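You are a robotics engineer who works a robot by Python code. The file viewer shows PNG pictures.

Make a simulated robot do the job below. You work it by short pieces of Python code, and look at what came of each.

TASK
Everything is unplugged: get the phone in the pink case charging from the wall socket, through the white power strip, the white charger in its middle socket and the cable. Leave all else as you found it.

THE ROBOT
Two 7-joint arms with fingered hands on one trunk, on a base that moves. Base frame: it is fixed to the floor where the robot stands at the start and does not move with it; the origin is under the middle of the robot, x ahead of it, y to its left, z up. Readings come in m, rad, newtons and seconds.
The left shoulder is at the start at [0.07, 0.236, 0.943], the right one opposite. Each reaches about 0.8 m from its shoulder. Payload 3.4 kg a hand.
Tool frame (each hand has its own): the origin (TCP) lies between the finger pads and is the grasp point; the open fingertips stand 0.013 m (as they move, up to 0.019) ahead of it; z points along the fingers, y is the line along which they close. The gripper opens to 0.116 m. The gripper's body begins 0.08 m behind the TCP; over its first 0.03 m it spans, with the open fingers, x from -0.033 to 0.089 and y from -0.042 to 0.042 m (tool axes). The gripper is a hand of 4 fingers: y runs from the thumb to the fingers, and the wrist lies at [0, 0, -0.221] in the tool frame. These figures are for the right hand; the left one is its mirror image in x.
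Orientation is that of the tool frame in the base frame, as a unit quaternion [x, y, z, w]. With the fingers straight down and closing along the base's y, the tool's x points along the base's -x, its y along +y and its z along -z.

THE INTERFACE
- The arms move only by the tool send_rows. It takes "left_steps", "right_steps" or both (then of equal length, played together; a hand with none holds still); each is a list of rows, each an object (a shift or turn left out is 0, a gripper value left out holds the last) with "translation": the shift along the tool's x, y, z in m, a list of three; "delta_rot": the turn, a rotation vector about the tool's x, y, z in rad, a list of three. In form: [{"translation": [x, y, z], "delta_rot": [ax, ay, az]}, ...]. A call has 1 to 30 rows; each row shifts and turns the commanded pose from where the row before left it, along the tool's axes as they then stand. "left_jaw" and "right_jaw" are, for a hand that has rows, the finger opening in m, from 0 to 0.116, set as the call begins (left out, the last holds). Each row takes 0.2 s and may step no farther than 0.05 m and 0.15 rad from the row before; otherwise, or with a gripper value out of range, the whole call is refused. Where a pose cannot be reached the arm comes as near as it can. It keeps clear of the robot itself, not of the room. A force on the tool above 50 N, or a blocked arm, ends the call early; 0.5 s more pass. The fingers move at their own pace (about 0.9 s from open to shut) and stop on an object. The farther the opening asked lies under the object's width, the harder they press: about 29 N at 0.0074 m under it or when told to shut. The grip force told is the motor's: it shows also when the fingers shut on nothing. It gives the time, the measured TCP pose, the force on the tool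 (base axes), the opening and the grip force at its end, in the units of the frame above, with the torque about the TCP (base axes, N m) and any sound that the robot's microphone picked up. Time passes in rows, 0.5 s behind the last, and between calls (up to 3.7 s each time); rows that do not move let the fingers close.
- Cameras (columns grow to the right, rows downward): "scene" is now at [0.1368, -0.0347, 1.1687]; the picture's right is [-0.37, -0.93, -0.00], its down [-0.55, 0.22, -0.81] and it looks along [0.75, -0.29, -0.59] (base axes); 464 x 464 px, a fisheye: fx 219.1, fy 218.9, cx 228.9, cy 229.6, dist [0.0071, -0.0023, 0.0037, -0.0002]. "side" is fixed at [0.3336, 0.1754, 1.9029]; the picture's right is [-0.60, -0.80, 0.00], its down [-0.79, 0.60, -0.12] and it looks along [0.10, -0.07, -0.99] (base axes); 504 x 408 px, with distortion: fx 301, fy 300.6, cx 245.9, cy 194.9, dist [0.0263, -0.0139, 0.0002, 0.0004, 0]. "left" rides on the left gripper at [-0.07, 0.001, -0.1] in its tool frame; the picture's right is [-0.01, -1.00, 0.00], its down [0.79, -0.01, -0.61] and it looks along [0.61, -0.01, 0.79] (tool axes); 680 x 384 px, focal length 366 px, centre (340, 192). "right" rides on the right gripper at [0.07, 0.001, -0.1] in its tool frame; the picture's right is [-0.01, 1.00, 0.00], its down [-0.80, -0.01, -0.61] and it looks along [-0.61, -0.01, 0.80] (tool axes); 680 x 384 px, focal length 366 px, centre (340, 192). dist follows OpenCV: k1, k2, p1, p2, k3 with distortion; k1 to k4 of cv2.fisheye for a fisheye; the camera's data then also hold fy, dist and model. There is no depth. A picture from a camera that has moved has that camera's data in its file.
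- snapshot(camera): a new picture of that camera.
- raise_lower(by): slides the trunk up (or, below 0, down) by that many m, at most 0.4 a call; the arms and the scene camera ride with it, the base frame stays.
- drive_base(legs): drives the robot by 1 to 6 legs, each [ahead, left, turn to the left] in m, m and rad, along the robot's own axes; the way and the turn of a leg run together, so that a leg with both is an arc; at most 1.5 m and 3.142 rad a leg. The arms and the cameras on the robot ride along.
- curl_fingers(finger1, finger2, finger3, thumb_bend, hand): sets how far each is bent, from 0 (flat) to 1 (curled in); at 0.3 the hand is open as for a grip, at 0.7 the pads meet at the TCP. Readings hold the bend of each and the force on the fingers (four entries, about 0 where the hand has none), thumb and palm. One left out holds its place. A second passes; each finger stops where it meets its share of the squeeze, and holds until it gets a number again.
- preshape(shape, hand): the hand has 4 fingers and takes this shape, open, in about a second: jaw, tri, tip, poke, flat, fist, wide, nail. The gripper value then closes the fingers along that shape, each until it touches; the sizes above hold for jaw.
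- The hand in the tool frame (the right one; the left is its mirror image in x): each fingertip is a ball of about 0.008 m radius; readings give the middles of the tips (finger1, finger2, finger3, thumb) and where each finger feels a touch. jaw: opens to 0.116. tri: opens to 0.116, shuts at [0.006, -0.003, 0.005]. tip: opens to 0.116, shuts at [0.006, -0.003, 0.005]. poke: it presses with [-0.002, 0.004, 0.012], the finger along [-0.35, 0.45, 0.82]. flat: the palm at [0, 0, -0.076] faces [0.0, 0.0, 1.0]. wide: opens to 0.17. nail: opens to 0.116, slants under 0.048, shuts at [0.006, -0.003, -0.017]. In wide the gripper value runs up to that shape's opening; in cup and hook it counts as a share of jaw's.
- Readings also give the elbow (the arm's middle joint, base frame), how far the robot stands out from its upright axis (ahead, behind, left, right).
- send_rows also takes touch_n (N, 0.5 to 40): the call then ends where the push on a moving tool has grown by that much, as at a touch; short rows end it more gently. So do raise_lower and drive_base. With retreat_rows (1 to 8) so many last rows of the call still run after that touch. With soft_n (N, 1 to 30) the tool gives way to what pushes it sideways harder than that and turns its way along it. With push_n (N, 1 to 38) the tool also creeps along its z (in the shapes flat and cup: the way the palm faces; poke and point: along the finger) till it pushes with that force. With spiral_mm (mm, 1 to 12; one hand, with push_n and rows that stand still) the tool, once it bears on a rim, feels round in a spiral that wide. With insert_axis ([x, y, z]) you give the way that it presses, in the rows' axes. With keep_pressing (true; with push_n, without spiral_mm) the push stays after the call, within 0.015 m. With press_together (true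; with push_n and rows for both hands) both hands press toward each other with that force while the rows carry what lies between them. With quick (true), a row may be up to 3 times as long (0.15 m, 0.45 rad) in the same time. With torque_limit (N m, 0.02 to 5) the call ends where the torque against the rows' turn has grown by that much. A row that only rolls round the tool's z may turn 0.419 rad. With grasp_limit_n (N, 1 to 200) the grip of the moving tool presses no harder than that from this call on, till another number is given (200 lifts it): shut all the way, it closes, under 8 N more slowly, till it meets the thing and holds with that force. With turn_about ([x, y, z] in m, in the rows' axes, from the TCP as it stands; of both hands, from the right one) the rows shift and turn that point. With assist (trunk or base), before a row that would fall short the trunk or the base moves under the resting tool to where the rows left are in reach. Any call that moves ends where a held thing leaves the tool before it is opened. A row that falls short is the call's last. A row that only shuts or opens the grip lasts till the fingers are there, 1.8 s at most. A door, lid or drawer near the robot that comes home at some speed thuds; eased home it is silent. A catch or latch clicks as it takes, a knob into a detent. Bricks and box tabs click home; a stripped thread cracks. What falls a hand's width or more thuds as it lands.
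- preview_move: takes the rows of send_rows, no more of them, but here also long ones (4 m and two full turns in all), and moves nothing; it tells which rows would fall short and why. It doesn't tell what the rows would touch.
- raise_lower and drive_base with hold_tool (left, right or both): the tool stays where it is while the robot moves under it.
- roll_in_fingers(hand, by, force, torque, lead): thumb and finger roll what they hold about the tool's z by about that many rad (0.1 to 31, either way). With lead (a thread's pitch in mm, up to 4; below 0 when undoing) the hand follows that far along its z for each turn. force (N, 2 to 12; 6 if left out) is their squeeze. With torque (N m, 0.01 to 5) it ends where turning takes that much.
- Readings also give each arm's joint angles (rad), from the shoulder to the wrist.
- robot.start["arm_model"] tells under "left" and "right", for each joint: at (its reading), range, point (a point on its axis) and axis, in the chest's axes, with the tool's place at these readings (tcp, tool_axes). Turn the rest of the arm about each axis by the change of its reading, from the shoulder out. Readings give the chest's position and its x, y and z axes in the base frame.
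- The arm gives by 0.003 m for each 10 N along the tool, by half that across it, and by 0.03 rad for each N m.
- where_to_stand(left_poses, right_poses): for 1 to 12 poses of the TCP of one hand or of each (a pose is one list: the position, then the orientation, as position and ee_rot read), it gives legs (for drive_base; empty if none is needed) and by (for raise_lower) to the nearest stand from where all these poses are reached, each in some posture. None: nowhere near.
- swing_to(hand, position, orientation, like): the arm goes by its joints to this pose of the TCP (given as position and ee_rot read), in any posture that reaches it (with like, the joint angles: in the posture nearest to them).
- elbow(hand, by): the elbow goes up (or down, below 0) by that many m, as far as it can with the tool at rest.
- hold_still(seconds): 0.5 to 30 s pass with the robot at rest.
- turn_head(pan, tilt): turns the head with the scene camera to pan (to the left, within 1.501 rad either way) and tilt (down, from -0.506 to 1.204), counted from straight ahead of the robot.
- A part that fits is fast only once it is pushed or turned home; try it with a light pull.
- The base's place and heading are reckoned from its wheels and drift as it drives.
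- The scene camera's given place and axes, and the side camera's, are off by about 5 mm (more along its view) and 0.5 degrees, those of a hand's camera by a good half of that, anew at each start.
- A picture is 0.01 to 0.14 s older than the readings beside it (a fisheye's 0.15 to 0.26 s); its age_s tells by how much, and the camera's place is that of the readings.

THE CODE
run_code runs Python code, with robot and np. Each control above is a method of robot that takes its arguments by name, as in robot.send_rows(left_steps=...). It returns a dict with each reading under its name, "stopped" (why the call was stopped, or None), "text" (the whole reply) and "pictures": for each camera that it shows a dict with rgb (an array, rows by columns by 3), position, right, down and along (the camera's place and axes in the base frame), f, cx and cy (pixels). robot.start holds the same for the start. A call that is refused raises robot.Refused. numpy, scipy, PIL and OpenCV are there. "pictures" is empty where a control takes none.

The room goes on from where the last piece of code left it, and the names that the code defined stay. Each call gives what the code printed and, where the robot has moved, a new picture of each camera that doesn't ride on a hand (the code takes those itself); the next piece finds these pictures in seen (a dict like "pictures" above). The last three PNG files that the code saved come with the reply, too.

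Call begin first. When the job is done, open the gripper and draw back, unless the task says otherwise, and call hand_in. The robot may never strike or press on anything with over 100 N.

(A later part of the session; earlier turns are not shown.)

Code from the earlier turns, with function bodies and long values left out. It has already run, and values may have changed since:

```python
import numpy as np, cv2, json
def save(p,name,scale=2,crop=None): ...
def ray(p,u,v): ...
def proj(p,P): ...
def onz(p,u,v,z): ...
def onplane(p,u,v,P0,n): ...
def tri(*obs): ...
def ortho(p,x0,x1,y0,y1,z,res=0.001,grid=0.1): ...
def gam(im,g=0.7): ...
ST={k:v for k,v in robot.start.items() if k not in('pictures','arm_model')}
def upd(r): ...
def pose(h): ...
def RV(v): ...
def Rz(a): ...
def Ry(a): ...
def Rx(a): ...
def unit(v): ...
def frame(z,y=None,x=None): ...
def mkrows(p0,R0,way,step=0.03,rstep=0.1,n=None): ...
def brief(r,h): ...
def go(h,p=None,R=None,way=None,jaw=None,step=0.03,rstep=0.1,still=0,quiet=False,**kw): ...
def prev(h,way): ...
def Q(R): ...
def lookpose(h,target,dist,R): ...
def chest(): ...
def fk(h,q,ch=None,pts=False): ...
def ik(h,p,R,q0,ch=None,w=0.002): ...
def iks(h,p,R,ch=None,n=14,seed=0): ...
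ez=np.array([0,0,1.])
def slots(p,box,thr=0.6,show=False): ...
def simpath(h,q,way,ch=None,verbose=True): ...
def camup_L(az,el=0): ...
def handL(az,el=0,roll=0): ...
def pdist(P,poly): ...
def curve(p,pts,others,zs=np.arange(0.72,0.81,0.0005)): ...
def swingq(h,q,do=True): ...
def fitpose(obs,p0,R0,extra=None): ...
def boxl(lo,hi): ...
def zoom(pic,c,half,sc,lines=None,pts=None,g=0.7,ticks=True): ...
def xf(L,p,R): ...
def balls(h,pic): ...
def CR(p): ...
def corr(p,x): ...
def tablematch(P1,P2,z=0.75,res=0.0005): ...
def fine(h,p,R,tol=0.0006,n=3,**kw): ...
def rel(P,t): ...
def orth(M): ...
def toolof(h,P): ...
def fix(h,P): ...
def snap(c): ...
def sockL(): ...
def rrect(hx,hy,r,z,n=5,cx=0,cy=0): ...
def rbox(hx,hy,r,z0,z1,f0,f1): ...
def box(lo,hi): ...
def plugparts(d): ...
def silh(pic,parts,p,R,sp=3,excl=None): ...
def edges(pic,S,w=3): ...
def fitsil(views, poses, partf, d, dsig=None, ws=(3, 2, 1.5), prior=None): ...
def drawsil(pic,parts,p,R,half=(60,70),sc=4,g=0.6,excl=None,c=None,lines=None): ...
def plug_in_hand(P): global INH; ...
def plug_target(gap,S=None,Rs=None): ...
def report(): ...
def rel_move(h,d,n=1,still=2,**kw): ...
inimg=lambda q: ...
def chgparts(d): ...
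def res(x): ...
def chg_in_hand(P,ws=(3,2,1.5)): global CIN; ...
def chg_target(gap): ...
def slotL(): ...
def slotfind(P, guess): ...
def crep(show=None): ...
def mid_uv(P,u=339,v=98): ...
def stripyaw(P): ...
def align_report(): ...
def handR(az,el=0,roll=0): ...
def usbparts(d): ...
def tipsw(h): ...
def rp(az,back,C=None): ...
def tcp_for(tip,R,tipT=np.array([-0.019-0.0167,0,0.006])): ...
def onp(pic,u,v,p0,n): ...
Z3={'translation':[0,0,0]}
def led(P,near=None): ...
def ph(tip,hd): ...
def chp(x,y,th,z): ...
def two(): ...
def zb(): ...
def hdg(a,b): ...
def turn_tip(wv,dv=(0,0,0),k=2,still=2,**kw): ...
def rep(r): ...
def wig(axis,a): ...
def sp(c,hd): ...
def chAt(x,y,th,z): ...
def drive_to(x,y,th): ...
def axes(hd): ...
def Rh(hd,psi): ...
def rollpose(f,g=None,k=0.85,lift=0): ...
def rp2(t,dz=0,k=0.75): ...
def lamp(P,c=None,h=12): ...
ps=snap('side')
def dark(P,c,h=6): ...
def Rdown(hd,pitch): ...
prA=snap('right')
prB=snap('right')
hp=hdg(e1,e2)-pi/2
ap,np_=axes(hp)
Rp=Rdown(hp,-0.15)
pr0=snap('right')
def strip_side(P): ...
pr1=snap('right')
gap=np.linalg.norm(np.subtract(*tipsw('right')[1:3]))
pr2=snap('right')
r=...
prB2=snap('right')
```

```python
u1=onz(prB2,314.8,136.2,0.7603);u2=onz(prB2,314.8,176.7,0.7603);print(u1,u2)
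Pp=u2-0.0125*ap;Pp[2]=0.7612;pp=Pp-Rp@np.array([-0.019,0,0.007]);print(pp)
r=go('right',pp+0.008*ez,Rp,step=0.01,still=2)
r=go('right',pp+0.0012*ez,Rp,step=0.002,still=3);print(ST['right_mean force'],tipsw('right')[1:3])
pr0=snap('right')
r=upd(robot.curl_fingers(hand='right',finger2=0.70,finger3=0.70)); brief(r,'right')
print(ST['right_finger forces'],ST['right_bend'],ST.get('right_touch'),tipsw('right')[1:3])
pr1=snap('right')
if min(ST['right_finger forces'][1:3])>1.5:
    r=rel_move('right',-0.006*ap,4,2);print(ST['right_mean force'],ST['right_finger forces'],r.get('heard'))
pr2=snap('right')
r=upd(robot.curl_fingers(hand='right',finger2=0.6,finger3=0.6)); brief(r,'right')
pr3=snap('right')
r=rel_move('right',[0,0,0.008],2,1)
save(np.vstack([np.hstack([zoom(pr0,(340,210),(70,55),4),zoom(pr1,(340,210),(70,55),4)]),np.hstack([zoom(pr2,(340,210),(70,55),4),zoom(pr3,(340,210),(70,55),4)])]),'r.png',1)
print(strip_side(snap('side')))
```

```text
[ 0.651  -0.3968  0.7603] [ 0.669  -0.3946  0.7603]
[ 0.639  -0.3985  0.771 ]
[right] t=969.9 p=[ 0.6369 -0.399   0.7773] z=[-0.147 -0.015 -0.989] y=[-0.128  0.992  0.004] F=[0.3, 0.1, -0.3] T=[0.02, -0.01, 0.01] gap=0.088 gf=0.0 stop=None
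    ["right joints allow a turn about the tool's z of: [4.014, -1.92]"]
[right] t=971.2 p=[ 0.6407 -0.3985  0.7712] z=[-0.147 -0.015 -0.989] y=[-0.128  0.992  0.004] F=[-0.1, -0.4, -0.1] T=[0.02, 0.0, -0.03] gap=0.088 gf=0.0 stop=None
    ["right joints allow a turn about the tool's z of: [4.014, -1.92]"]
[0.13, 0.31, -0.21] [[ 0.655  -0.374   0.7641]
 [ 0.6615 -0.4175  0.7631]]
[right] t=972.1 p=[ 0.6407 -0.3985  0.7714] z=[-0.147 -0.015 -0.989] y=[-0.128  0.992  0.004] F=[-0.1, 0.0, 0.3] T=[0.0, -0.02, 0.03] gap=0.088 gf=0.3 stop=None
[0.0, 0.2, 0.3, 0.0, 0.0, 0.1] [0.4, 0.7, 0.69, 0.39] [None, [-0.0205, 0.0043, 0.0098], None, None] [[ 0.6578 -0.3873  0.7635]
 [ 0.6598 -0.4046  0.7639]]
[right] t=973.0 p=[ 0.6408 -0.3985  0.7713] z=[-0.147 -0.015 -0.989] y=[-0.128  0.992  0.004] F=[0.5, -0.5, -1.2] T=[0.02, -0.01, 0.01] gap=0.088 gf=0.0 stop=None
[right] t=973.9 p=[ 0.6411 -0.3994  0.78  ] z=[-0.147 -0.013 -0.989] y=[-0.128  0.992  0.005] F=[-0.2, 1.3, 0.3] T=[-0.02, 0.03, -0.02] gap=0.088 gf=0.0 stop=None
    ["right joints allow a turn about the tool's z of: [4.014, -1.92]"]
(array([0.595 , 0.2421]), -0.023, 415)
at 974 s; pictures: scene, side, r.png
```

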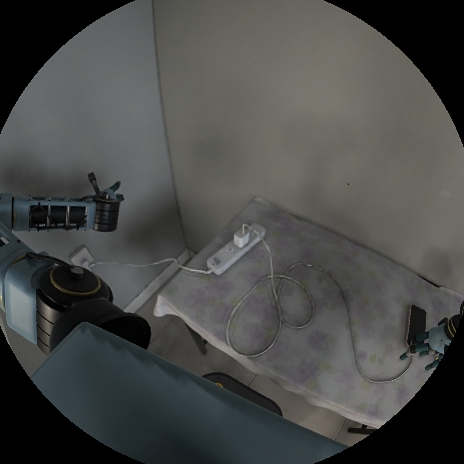

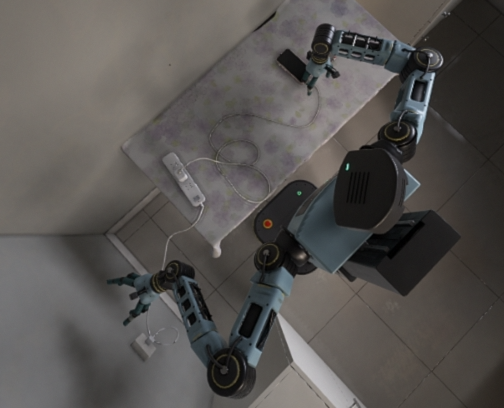

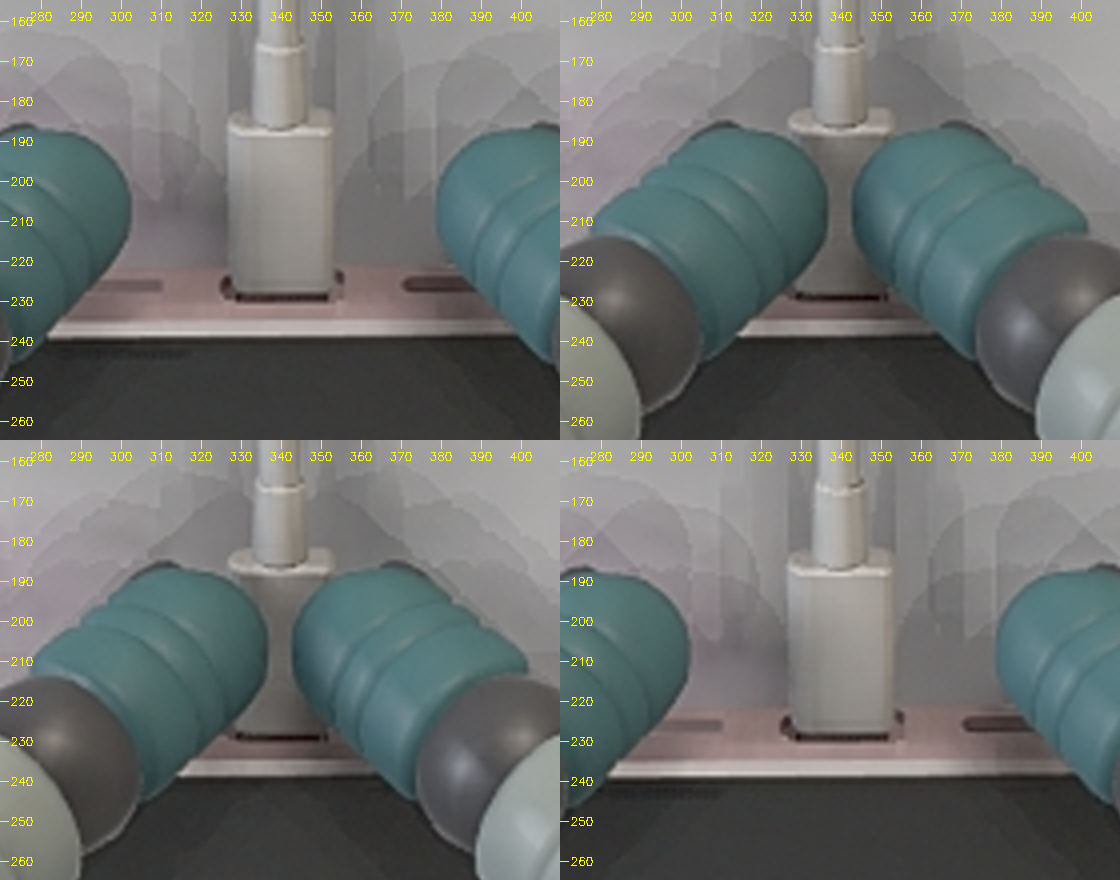

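```python
r=go('right',np.array([0.650,-0.397,0.81]),Rdown(hp,0),still=1)
r=upd(robot.preshape(shape='nail',hand='right'));print(ST['right_fingertips'])
r=upd(robot.send_rows(right_steps=[Z3]*6,right_jaw=0.022));print(ST['right_fingertips'],ST['right_finger_gap'],ST['right_bend'])
pr=snap('right');save(gam(pr['rgb'],0.8),'r.png',1.5)
print(strip_side(snap('side')))
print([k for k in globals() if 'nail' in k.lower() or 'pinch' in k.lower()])
```

```text
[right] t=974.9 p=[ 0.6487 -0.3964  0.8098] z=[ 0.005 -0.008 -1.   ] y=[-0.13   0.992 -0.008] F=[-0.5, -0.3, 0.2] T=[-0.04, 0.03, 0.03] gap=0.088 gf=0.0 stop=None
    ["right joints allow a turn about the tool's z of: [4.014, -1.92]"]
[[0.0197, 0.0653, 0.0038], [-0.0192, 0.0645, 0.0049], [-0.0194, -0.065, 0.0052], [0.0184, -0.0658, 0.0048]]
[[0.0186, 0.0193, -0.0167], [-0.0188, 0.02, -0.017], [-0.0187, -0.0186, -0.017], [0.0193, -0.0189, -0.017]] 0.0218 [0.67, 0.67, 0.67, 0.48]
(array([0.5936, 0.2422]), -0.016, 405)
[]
at 979 s; pictures: scene, side, r.png
```

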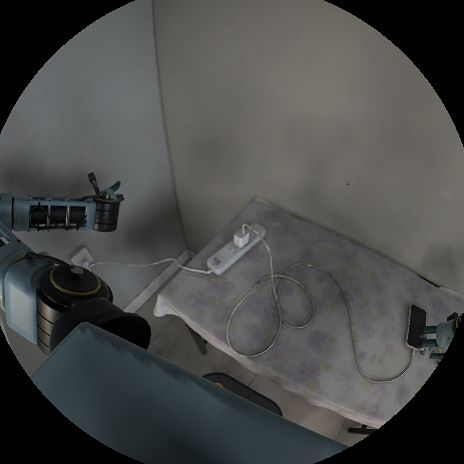

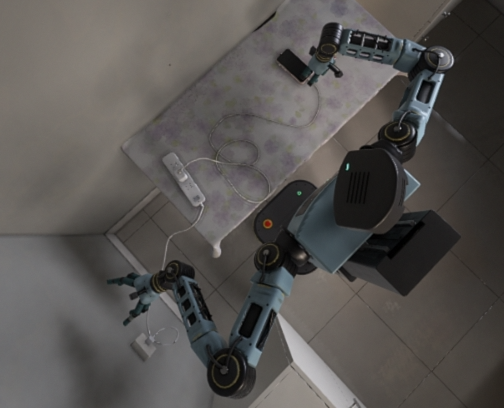

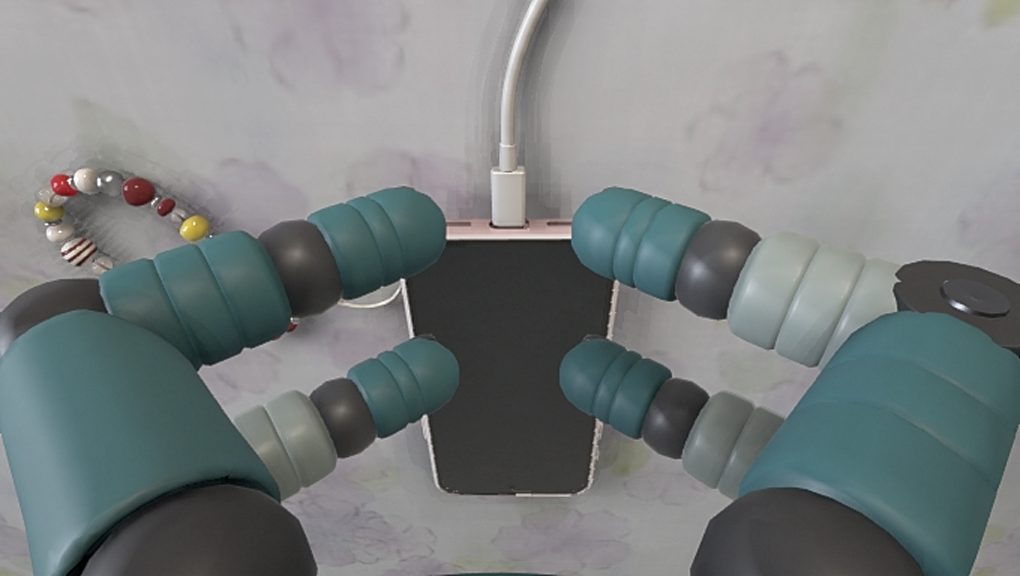

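```python
Rn=Rdown(hp,-0.03);nT=np.array([-0.019,0.0004,-0.017])
Pp=u2-0.0135*ap;Pp[2]=0.768
r=go('right',Pp+0.008*ez-Rn@nT,Rn,step=0.01,still=2)
r=go('right',Pp-Rn@nT,Rn,step=0.004,still=2);print(tipsw('right'))
pr=snap('right');save(gam(pr['rgb'],0.8),'r0.png',1.5)
r=rel_move('right',[0,0,-0.012],10,1,touch_n=2.5);print(tipsw('right'),ST.get('right_touch'))
pr0=snap('right');save(gam(pr0['rgb'],0.8),'r.png',1.5)
```

```text
[right] t=980.3 p=[ 0.6352 -0.3983  0.7585] z=[-0.03  0.   -1.  ] y=[-0.128  0.992  0.004] F=[-0.3, -0.8, 0.1] T=[0.01, -0.02, 0.01] gap=0.0218 gf=0.0 stop=None
    ["right joints allow a turn about the tool's z of: [4.014, -1.92]"]
[right] t=981.2 p=[ 0.6358 -0.3997  0.7528] z=[-0.032 -0.    -0.999] y=[-0.128  0.992  0.004] F=[-0.2, 0.7, -1.1] T=[0.01, 0.05, 0.02] gap=0.0218 gf=0.2 stop=None
    ["right joints allow a turn about the tool's z of: [4.014, -1.92]"]
[[ 0.6154 -0.3829  0.7702]
 [ 0.6524 -0.3775  0.7693]
 [ 0.6573 -0.4158  0.7691]
 [ 0.6196 -0.4209  0.7703]]
[right] t=984.0 p=[ 0.6346 -0.3997  0.7437] z=[-0.038 -0.006 -0.999] y=[-0.128  0.992 -0.002] F=[0.2, 0.3, 2.0] T=[0.02, -0.04, -0.01] gap=0.0218 gf=0.1 stop=stopped in row 11 (right hand): the force on the tool changed by as much as was asked; the commanded pose now lies on the row's line, as far along as the tool got
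    ["right joints allow a turn about the tool's z of: [4.014, -1.92]", "stopped in row 11 (right hand): the force on the tool changed by as much as was asked; the commanded pose now lies on the row's line, as far along as the tool got"]
[[ 0.6143 -0.3828  0.7611]
 [ 0.6518 -0.3785  0.7613]
 [ 0.6561 -0.4157  0.76  ]
 [ 0.6185 -0.4208  0.7615]] [None, [-0.0205, 0.0043, 0.0098], None, None]
at 984 s; pictures: scene, side, r0.png, r.png
```

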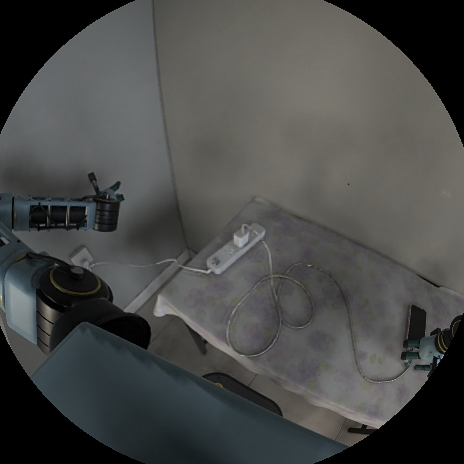

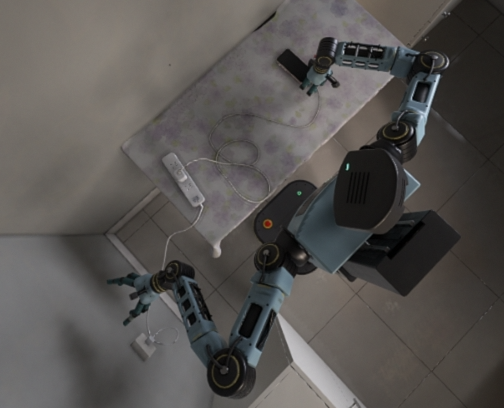

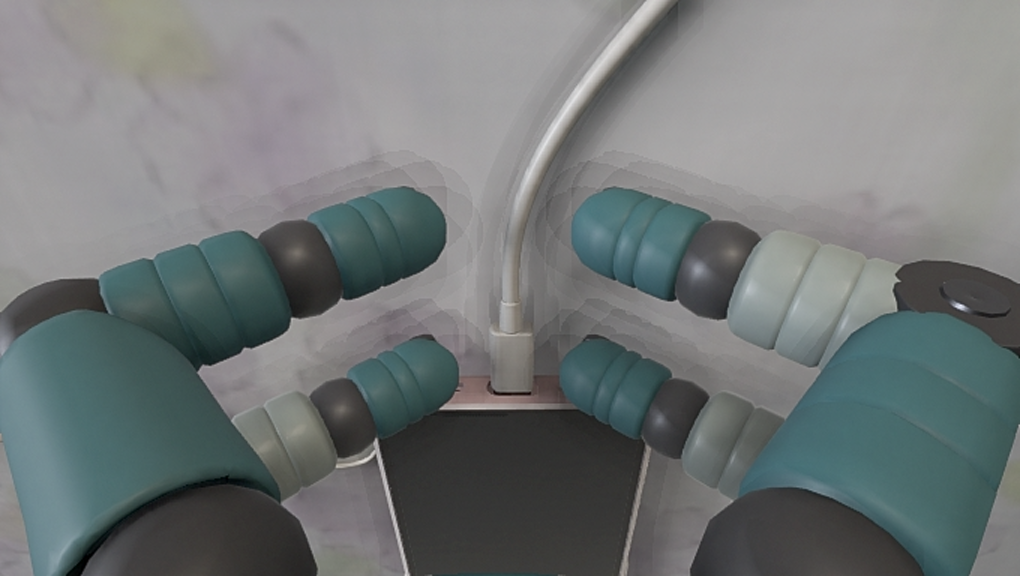

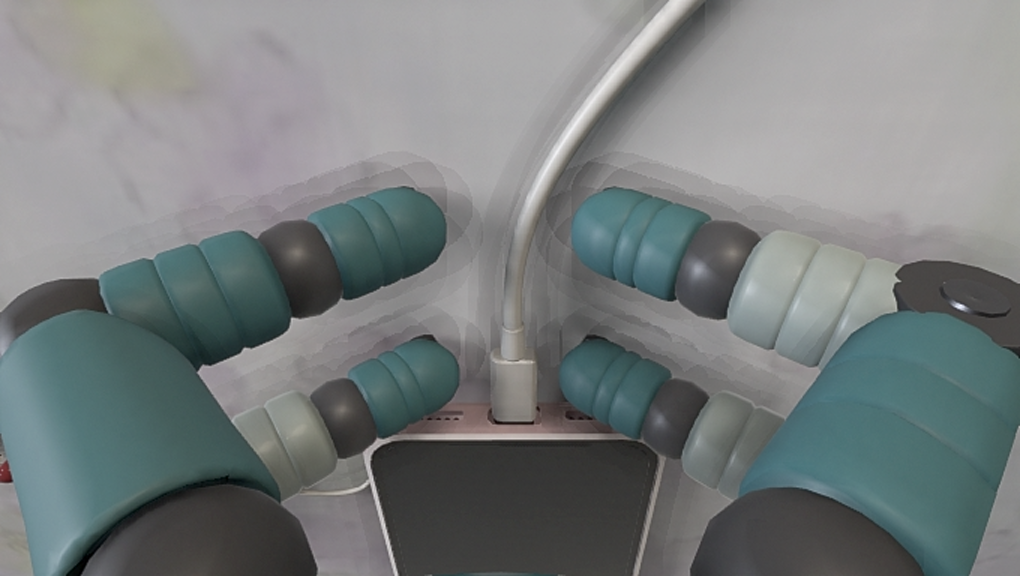

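```python
p,R=pose('right')
r=go('right',p+0.003*ap+0.0008*ez+0.0004*np_,R,step=0.002,still=1)
r=upd(robot.send_rows(right_steps=[Z3]*8,right_jaw=0.0,grasp_limit_n=5,push_n=2));brief(r,'right')
print(ST['right_finger forces'],ST.get('right_touch'),tipsw('right'))
pr1=snap('right');p1=pose('right')[0].copy()
ph=lambda P:(onz(P,340,0,0.76))
if min(ST['right_finger forces'][1:3])>1.0:
    r=rel_move('right',-0.007*ap+0.0008*ez,5,3);print(ST['right_mean force'],ST['right_finger forces'],r.get('heard'),(pose('right')[0]-p1)@ap)
pr2=snap('right')
save(np.hstack([zoom(pr1,(340,250),(75,70),4),zoom(pr2,(340,250),(75,70),4)]),'r.png',1)
print(strip_side(snap('side')))
```

```text
[right] t=984.7 p=[ 0.6395 -0.399   0.7436] z=[-0.04  -0.007 -0.999] y=[-0.128  0.992 -0.001] F=[0.5, -0.4, 0.1] T=[0.02, 0.01, 0.0] gap=0.0217 gf=0.1 stop=None
    ["right joints allow a turn about the tool's z of: [4.014, -1.92]"]
[right] t=987.1 p=[ 0.6389 -0.3986  0.7448] z=[-0.038 -0.006 -0.999] y=[-0.128  0.992 -0.002] F=[-0.2, 1.5, 2.3] T=[0.04, -0.04, -0.01] gap=0.0001 gf=5.2 stop=None
    ["right joints allow a turn about the tool's z of: [4.014, -1.92]"]
[0.1, 5.3, 4.9, 0.0, 0.0, 0.1] [None, [-0.0192, 0.0041, -0.0138], [-0.0179, -0.004, -0.0113], None] [[ 0.6195 -0.3942  0.7636]
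 [ 0.657  -0.3875  0.762 ]
 [ 0.6594 -0.4048  0.7614]
 [ 0.6215 -0.4059  0.7628]]
[right] t=988.8 p=[ 0.6329 -0.3986  0.745 ] z=[-0.038 -0.006 -0.999] y=[-0.128  0.992 -0.002] F=[1.3, -0.7, 2.9] T=[-0.01, -0.07, 0.04] gap=0.0001 gf=5.4 stop=None
    ["right joints allow a turn about the tool's z of: [4.014, -1.92]"]
[1.38, -0.17, 3.22] [0.1, 5.4, 5.8, 0.0, 0.0, 0.0] None -0.007552533819175044
(array([0.584 , 0.2604]), 0.467, 207)
at 989 s; pictures: scene, side, r.png
```

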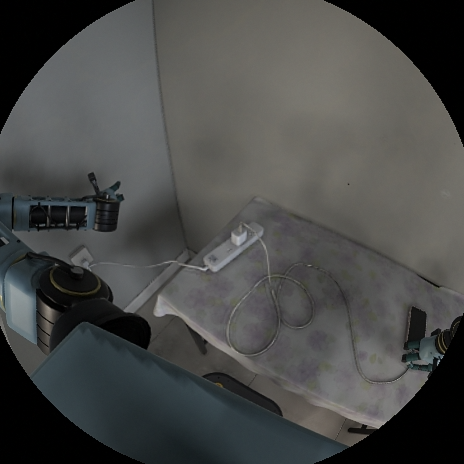

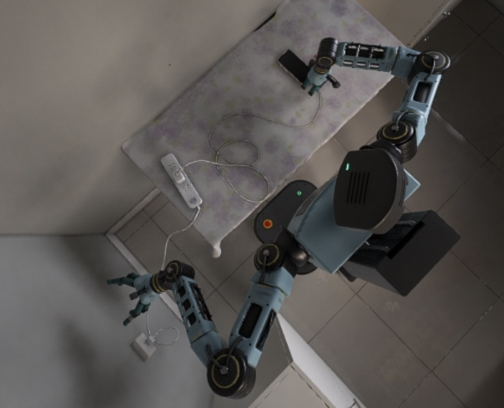

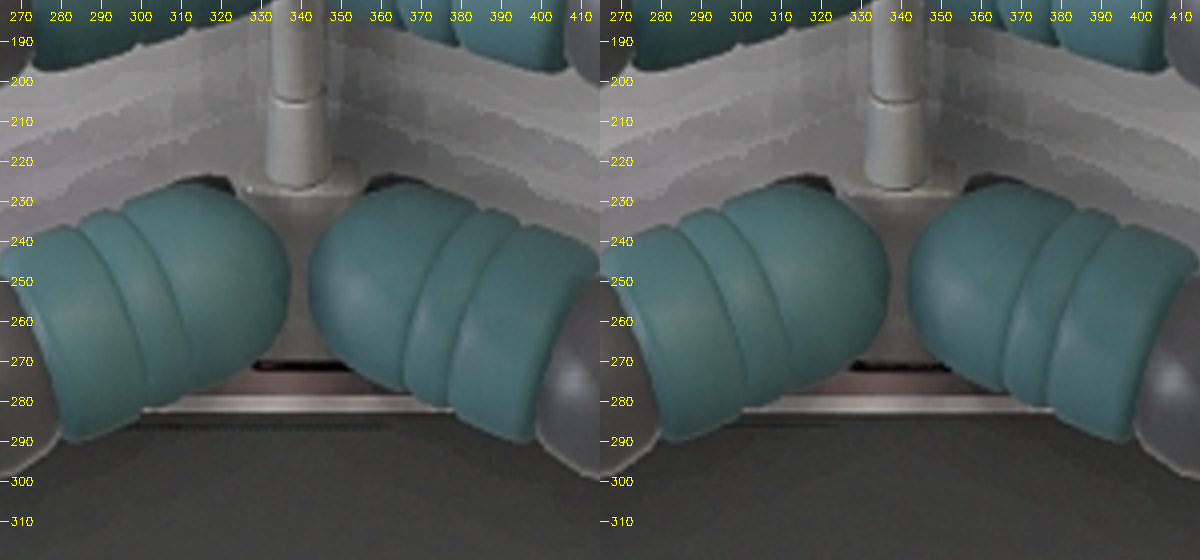

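```python
r=upd(robot.send_rows(right_steps=[Z3]*2+[{'translation':[0,0,-0.002]}]*2,right_jaw=0.024))
r=rel_move('right',[0,0,0.02],3,0)
r=go('right',np.array([0.646,-0.389,0.792]),Rdown(0.16,-0.15),jaw=0.09,still=2)
prB3=snap('right')
save(gam(prB3['rgb'],0.8),'r0.png',1.5)
save(np.hstack([zoom(prB,(322,150),(40,45),7),zoom(prB3,(322,150),(40,45),7)]),'r.png',1)
ims=[]
for i in range(2):
    P=snap('side');print(ST['time_s'],strip_side(P));ims.append(zoom(P,(190,190),(50,60),4));r=upd(robot.hold_still(seconds=2))
save(np.hstack([zoom(ps,(190,190),(50,60),4)]+ims),'s.png',1)
```

```text
[right] t=991.6 p=[ 0.6329 -0.3998  0.7671] z=[-0.038 -0.006 -0.999] y=[-0.128  0.992 -0.002] F=[0.1, 0.2, -0.1] T=[-0.03, -0.02, 0.02] gap=0.0233 gf=0.1 stop=None
    ["right joints allow a turn about the tool's z of: [4.014, -1.92]"]
[right] t=992.6 p=[ 0.6452 -0.3888  0.7929] z=[-0.149 -0.018 -0.989] y=[-0.161  0.987  0.006] F=[-0.3, 0.5, 0.2] T=[0.02, 0.02, 0.04] gap=0.0889 gf=0.1 stop=None
    ["right joints allow a turn about the tool's z of: [4.014, -1.92]"]
992.6 (array([0.6026, 0.2544]), -0.081, 418)
994.6 (array([0.6026, 0.2544]), -0.081, 418)
at 997 s; pictures: scene, side, r0.png, r.png, s.png
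```

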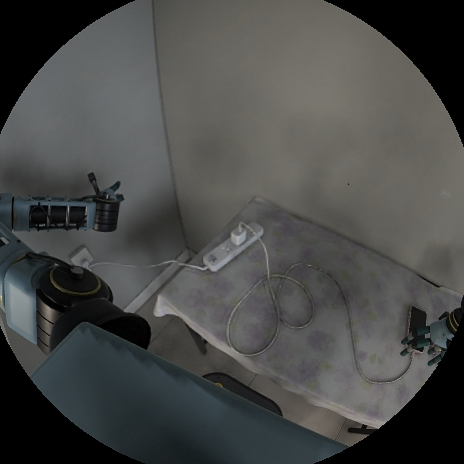

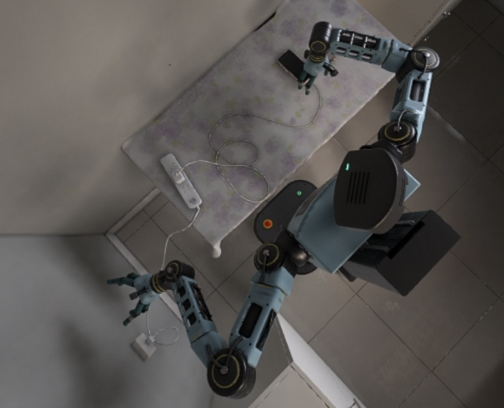

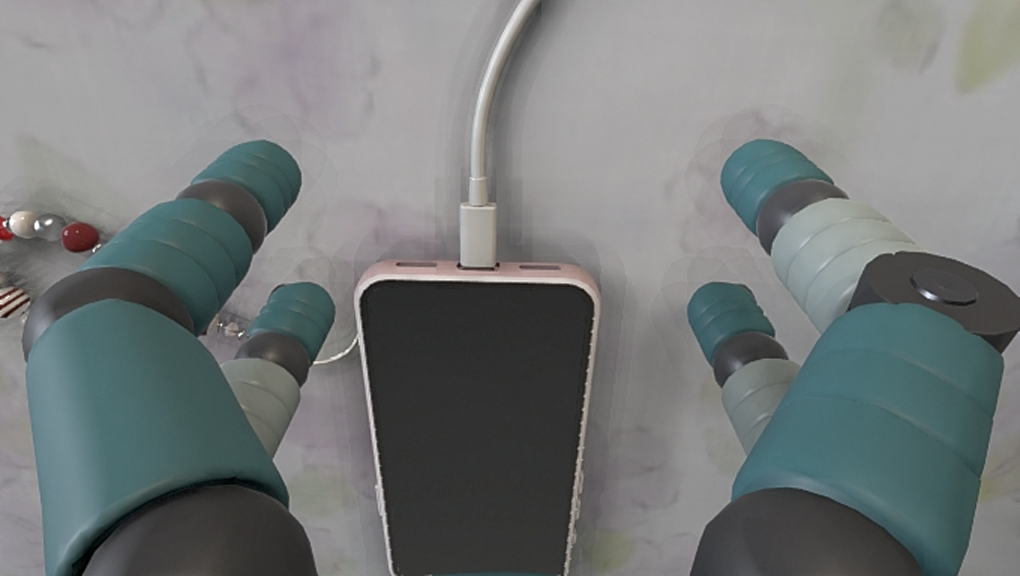

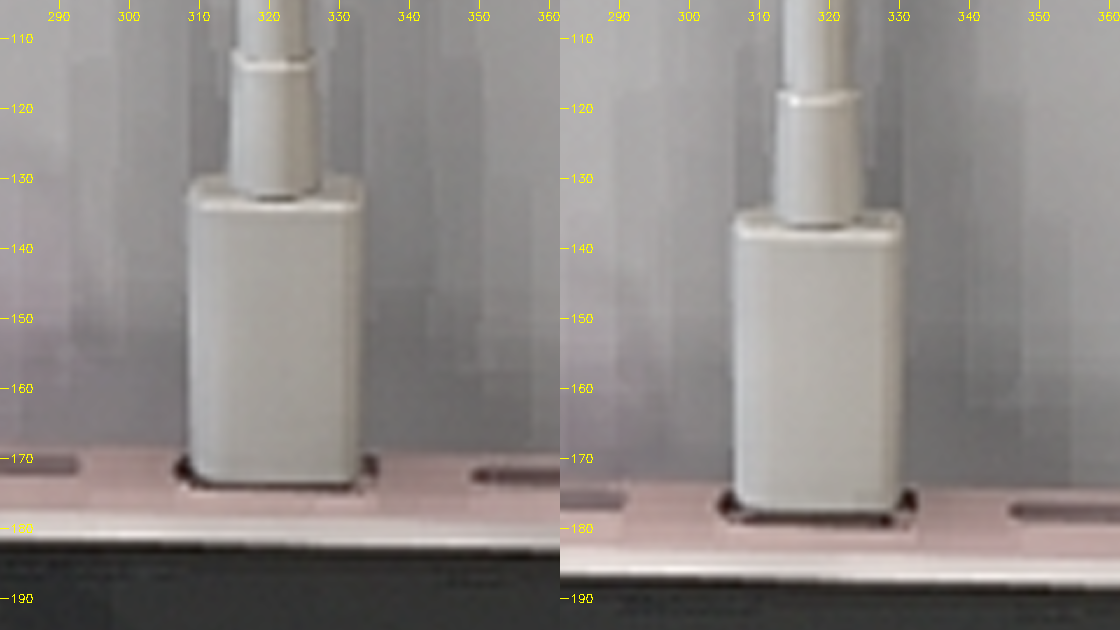

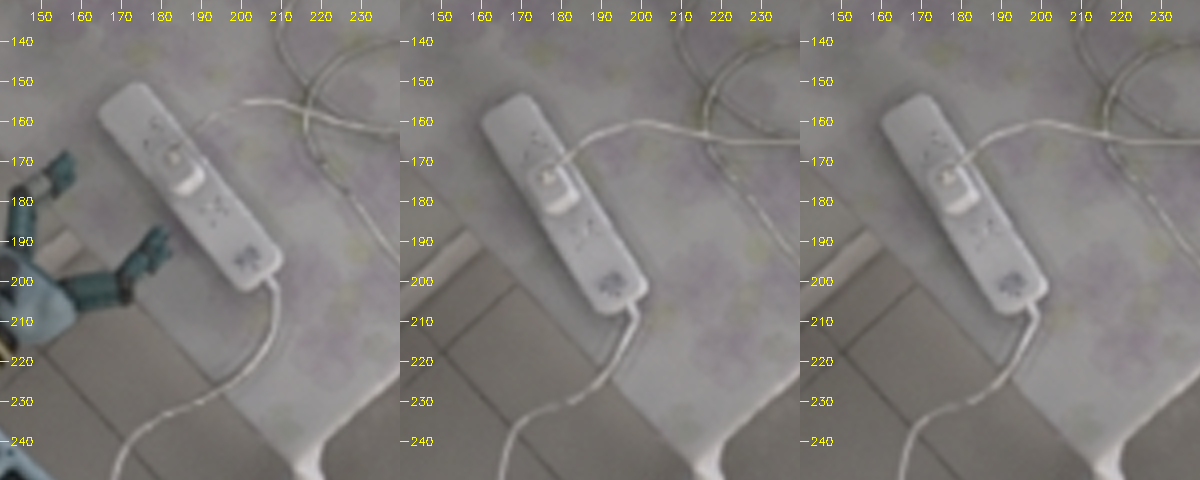

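```python
r=go('right',np.array([0.62,-0.33,0.90]),Rdown(0.3,0.1))
qb=np.array([1.059,1.154,-0.552,1.143,1.986,-1.892,0.237])
swingq('left',qb,do=False)
swingq('left',qb)
r=upd(robot.curl_fingers(hand='left',finger1=0.68,thumb_bend=0.68,finger2=0.41,finger3=0.41));print(ST['left_fingertips'])
way=[(np.array([0.60,0.37,0.90]),Rh(-0.05,1.0)),(np.array([0.60,0.35,0.84]),Rh(-0.1,1.15))]
simpath('left',ST['left_joint angles'],way);prev('left',way)
```

```text
[right] t=998.2 p=[ 0.62   -0.3319  0.9015] z=[ 0.097  0.027 -0.995] y=[-0.295  0.956 -0.003] F=[-0.7, -0.5, 0.2] T=[0.0, 0.02, 0.01] gap=0.089 gf=0.0 stop=None
    ["right joints allow a turn about the tool's z of: [3.84, -1.92]"]
[0.4009 0.6007 0.9284] [ 0.2   0.92 -0.34] [-0.07 -0.34 -0.94] [0.1034 0.3873 1.1744] [0.356  0.3975 1.0042]
[0.4199 0.6222 0.9205] [ 0.05  0.88 -0.47] [ 0.58 -0.41 -0.71] [0.1303 0.4089 1.1453] [0.4094 0.4268 1.0242]
[0.4484 0.6152 0.9055] [-0.04  0.74 -0.67] [ 0.97 -0.14 -0.22] [0.1617 0.4238 1.1176] [0.4584 0.4504 1.0531]
[0.4887 0.5787 0.8927] [-0.05  0.49 -0.87] [0.92 0.37 0.16] [0.1967 0.4318 1.0924] [0.4989 0.4711 1.086 ]
[0.5368 0.5176 0.8962] [ 0.03  0.12 -0.99] [0.56 0.82 0.12] [0.2342 0.4328 1.0704] [0.5298 0.4913 1.1161]
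[0.5823 0.444  0.9278] [ 0.13 -0.31 -0.94] [ 0.15  0.95 -0.29] [0.2729 0.4271 1.0523] [0.5533 0.5117 1.1367]
[0.6126 0.3765 0.9881] [ 0.18 -0.7  -0.7 ] [-0.17  0.68 -0.72] [0.3116 0.4149 1.0384] [0.5737 0.5305 1.1424]
[left] t=1001.2 p=[0.6138 0.3776 0.988 ] z=[ 0.175 -0.695 -0.697] y=[0.97  0.244 0.   ] F=[0.1, 0.0, 0.3] T=[0.05, 0.01, 0.01] gap=0.1166 gf=0.1 stop=None
[1.066, 1.148, -0.539, 1.133, 1.981, -1.909, 0.239] [0.3157, 0.411, 1.0385]
[[-0.0192, 0.0148, 0.0075], [0.0192, 0.0506, 0.0043], [0.0186, -0.0493, 0.0035], [-0.0188, -0.0114, 0.0047]]
[ 1.2   1.03 -1.05  0.74  2.23 -1.99 -0.3 ] margin 0.02 err 0.0008 elbow [0.35 0.4  1.03]
[ 1.27  0.88 -1.59  0.47  2.63 -1.99 -0.58] margin 0.02 err 0.0034 elbow [0.38 0.37 1.01]
3 every row is in reach
left fingertips at the last pose, as now bent (base frame): [[0.612, 0.335, 0.853], [0.649, 0.349, 0.82], [0.55, 0.359, 0.82], [0.586, 0.339, 0.854]]
at 1003 s; pictures: scene, side
```

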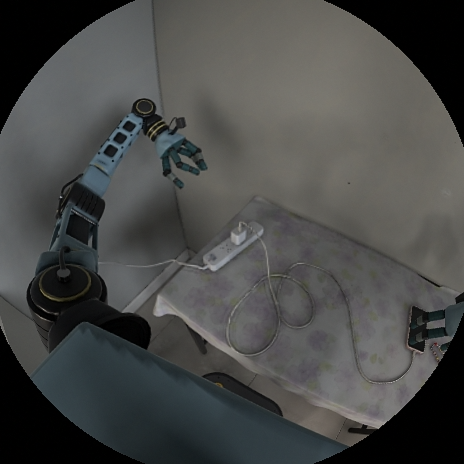

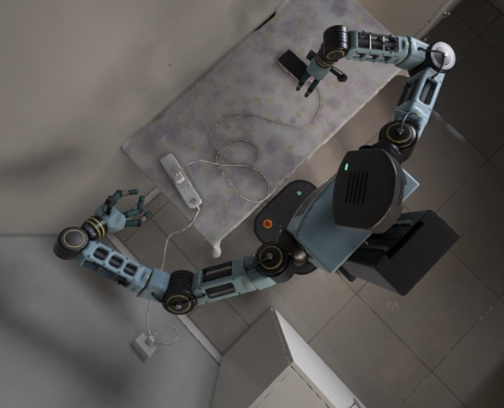

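```python
P=snap('side')
c1=onz(P,165.5,155.5,0.78);c2=onz(P,195.5,205,0.78);print(c1,c2,hdg(c2,c1),(c1+c2)/2)
fT=np.array([0.019,0,0.004])
def pushpose(c,hd,off,z=0.7635,psi=0.98,hh=None):
    a,n=axes(hd);R=Rh(hd if hh is None else hh,psi);Pt=np.array([c[0],c[1],z])-0.035*a+n*(0.0275+0.008+off);return Pt-R@fT,R
cS=((c1+c2)/2)[:2];hS=hdg(c2,c1)
way=[pushpose(cS,hS,0.035,0.85,0.9,0.05),pushpose(cS,hS,0.02,0.80,hh=0.0),pushpose(cS,hS,0.015,hh=0.0),pushpose((0.64,0.19),0.3,0)]
simpath('left',ST['left_joint angles'],way);prev('left',way)
```

```text
[0.7478 0.2481 0.78  ] [0.5253 0.2673 0.78  ] -0.08648045151860859 [0.6365 0.2577 0.78  ]
[ 0.75  1.06 -0.52  1.17  2.02 -1.78 -0.02] margin 0.16 err 0.0 elbow [0.31 0.4  0.98]
[ 0.7   0.96 -0.53  1.05  2.01 -1.79 -0.17] margin 0.16 err 0.0 elbow [0.32 0.39 0.96]
[ 0.66  0.91 -0.53  0.99  1.96 -1.76 -0.24] margin 0.16 err 0.0 elbow [0.32 0.38 0.95]
[ 0.18  1.09 -0.36  1.68  2.05 -1.16  0.18] margin 0.16 err 0.0001 elbow [0.24 0.4  0.95]
6 every row is in reach
left fingertips at the last pose, as now bent (base frame): [[0.616, 0.196, 0.793], [0.643, 0.228, 0.762], [0.548, 0.199, 0.763], [0.59, 0.189, 0.794]]
at 1003 s; pictures: scene, side
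```

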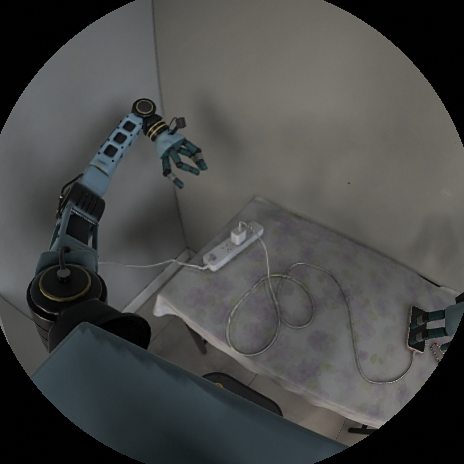

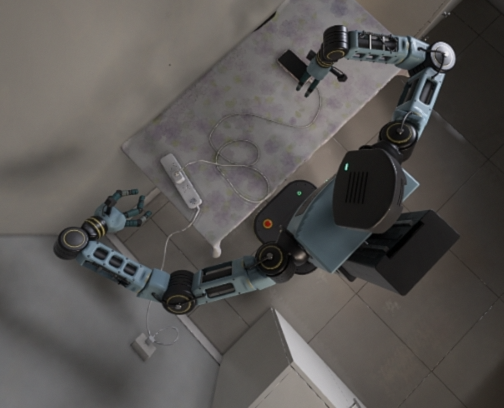

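```python
r=upd(robot.curl_fingers(hand='left',finger1=0.73,thumb_bend=0.72,finger2=0.44,finger3=0.44));print(ST['left_fingertips'])
def pushpose(c,hd,off,z=0.7635,psi=0.98,hh=None):
    a,n=axes(hd);R=Rh(hd if hh is None else hh,psi);Pt=np.array([c[0],c[1],z])-0.047*a+n*(0.0275+0.008+off);return Pt-R@fT,R
r=go('left',way=[pushpose(cS,hS,0.035,0.85,0.9,0.05),pushpose(cS,hS,0.025,0.79,hh=0.0)],still=2)
print(tipsw('left'))
pl=snap('left');save(gam(pl['rgb'],0.8),'l.png',1.5);print(led(pl))
```

```text
[[-0.0191, 0.0065, 0.0029], [0.0187, 0.0464, 0.0056], [0.0186, -0.0458, 0.004], [-0.0187, -0.0071, 0.004]]
[left] t=1006.3 p=[0.5935 0.3124 0.8092] z=[-0.001 -0.831 -0.557] y=[ 1.     0.001 -0.004] F=[0.5, -0.1, -0.4] T=[0.01, 0.0, 0.02] gap=0.0001 gf=0.0 stop=None
    ["left joints allow a turn about the tool's z of: [2.793, -3.316]"]
[[0.6001 0.2994 0.8234]
 [0.6398 0.3182 0.7904]
 [0.5476 0.3194 0.7917]
 [0.5865 0.2987 0.8225]]
(array([466.83,  82.13]), array([0.534 , 0.2589, 0.781 ]), 47, array([56., 14., 13.]))
at 1006 s; pictures: scene, side, l.png
```

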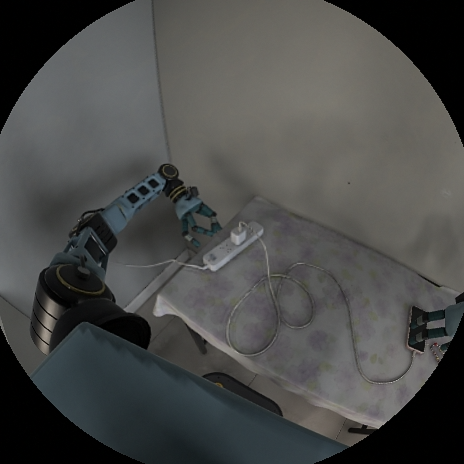

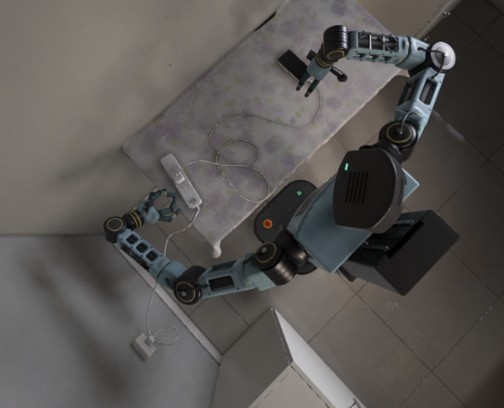

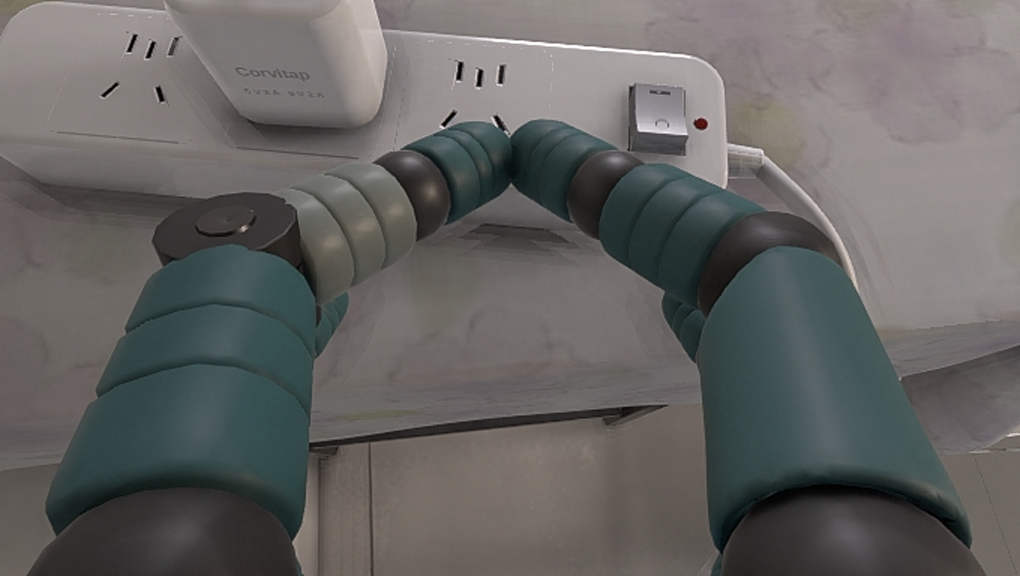

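```python
cS=np.array([0.638,0.250]);hS=-0.087
r=go('left',way=[pushpose(cS,hS,0.017,0.772,hh=0.0),pushpose(cS,hS,0.014,hh=0.0)],step=0.006,still=1)
print(tipsw('left'))
cE=np.array([0.645,0.19]);hE=0.33
def mid(t): return pushpose(cS+t*(cE-cS),hS+t*(hE-hS),0.0,hh=max(0.0,hS+t*(hE-hS)))
r=go('left',way=[mid(t) for t in (0.0,0.2,0.35,0.5)],step=0.003,rstep=0.02,still=2)
print(ST['left_mean force'],ST.get('left_touch'))
pl=snap('left');save(gam(pl['rgb'],0.8),'l.png',1.5);print(led(pl))
```

```text
[left] t=1007.8 p=[0.5993 0.2982 0.7808] z=[ 0.001 -0.829 -0.559] y=[ 1.     0.001 -0.001] F=[1.2, -1.1, 0.0] T=[-0.02, -0.02, -0.01] gap=0.0001 gf=0.0 stop=None
    ["left joints allow a turn about the tool's z of: [2.793, -3.316]"]
[[0.6058 0.2851 0.795 ]
 [0.6457 0.3041 0.7621]
 [0.5535 0.3052 0.7632]
 [0.5922 0.2844 0.7941]]
[left] t=1013.3 p=[0.5898 0.2428 0.7814] z=[ 0.098 -0.824 -0.559] y=[ 0.993  0.118 -0.   ] F=[-0.6, 1.4, 0.4] T=[0.02, 0.04, -0.01] gap=0.0001 gf=0.5 stop=None
    ["left joints allow a turn about the tool's z of: [2.967, -3.142]"]
[-0.52, 0.87, -0.13] [None, None, [0.0135, -0.0536, 0.0122], None]
(array([497.11,  91.67]), array([0.5376, 0.205 , 0.781 ]), 75, array([55., 13., 12.]))
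at 1013 s; pictures: scene, side, l.png
```

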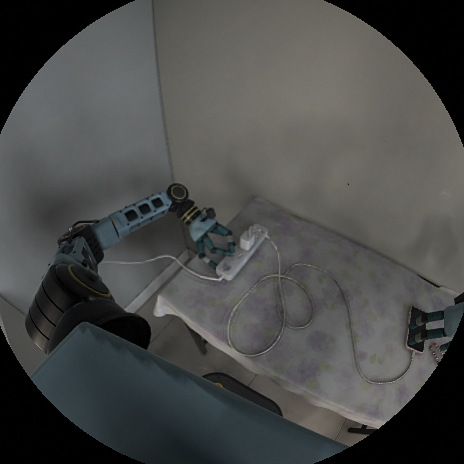

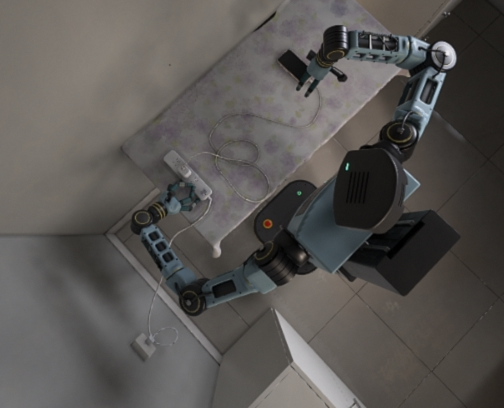

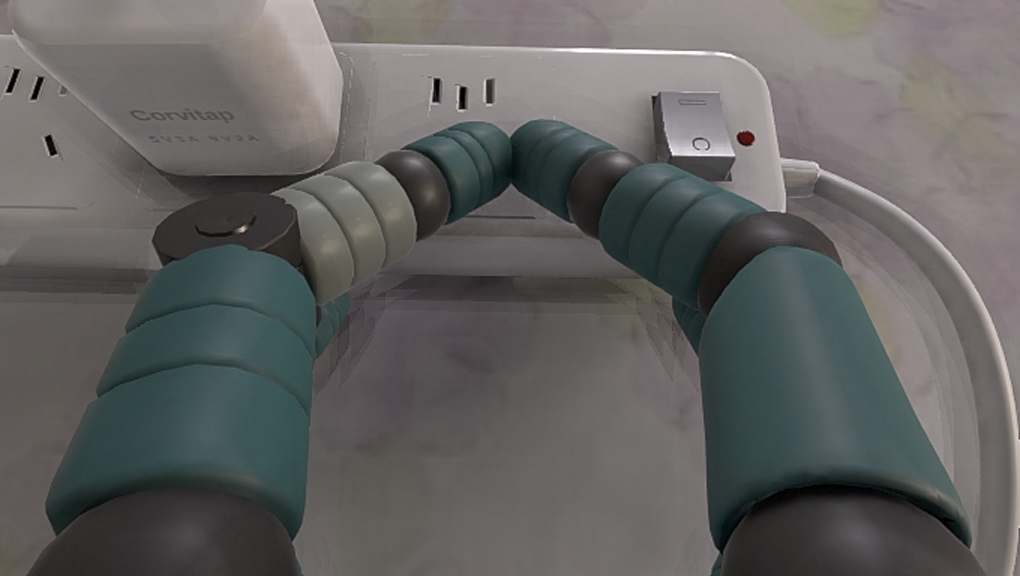

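```python
r=go('left',way=[mid(t) for t in (0.65,0.8,0.92)],step=0.003,rstep=0.02,still=3)
print(ST['left_mean force'],ST.get('left_touch'))
pl=snap('left');print(led(pl));ims=[gam(pl['rgb'],0.8)]
a,n=axes(0.29)
r=rel_move('left',0.012*n,6,2)
pl=snap('left');print(led(pl));ims.append(gam(pl['rgb'],0.8))
r=upd(robot.hold_still(seconds=2));pl=snap('left');print(led(pl),ST['left_mean force']);ims.append(gam(pl['rgb'],0.8))
r=upd(robot.hold_still(seconds=2));pl=snap('left');print(led(pl),ST['left_mean force']);ims.append(gam(pl['rgb'],0.8))
save(np.vstack([np.hstack(ims[:2]),np.hstack(ims[2:])]),'l.png',1)
```

```text
[left] t=1017.1 p=[0.5921 0.2104 0.7815] z=[ 0.246 -0.793 -0.557] y=[0.955 0.295 0.001] F=[-0.9, 2.3, 0.4] T=[0.07, 0.01, -0.07] gap=0.0001 gf=1.4 stop=None
    ["left joints allow a turn about the tool's z of: [3.142, -2.967]"]
[-0.74, 2.69, 0.05] [None, [0.0139, 0.0502, 0.0133], [0.0144, -0.0439, 0.0111], None]
(array([467.22,  98.21]), array([0.5579, 0.172 , 0.781 ]), 78, array([54., 14., 14.]))
[left] t=1018.1 p=[0.5918 0.2119 0.7816] z=[ 0.243 -0.795 -0.556] y=[0.956 0.292 0.001] F=[0.1, 1.0, -0.4] T=[0.04, -0.01, -0.06] gap=0.0001 gf=1.1 stop=stopped in row 3 (left hand): the held thing left the tool; the commanded pose is now the measured one
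    ["left joints allow a turn about the tool's z of: [3.142, -2.967]", 'stopped in row 3 (left hand): the held thing left the tool; the commanded pose is now the measured one']
(array([465.65,  97.68]), array([0.5563, 0.1723, 0.781 ]), 77, array([51., 13., 13.]))
(array([465.86,  97.68]), array([0.5563, 0.1721, 0.781 ]), 77, array([50., 14., 12.])) [-0.74, 1.6, -0.54]
(array([465.73,  97.8 ]), array([0.5563, 0.1722, 0.781 ]), 81, array([53., 15., 14.])) [-0.72, 1.78, -0.68]
at 1022 s; pictures: scene, side, l.png
```

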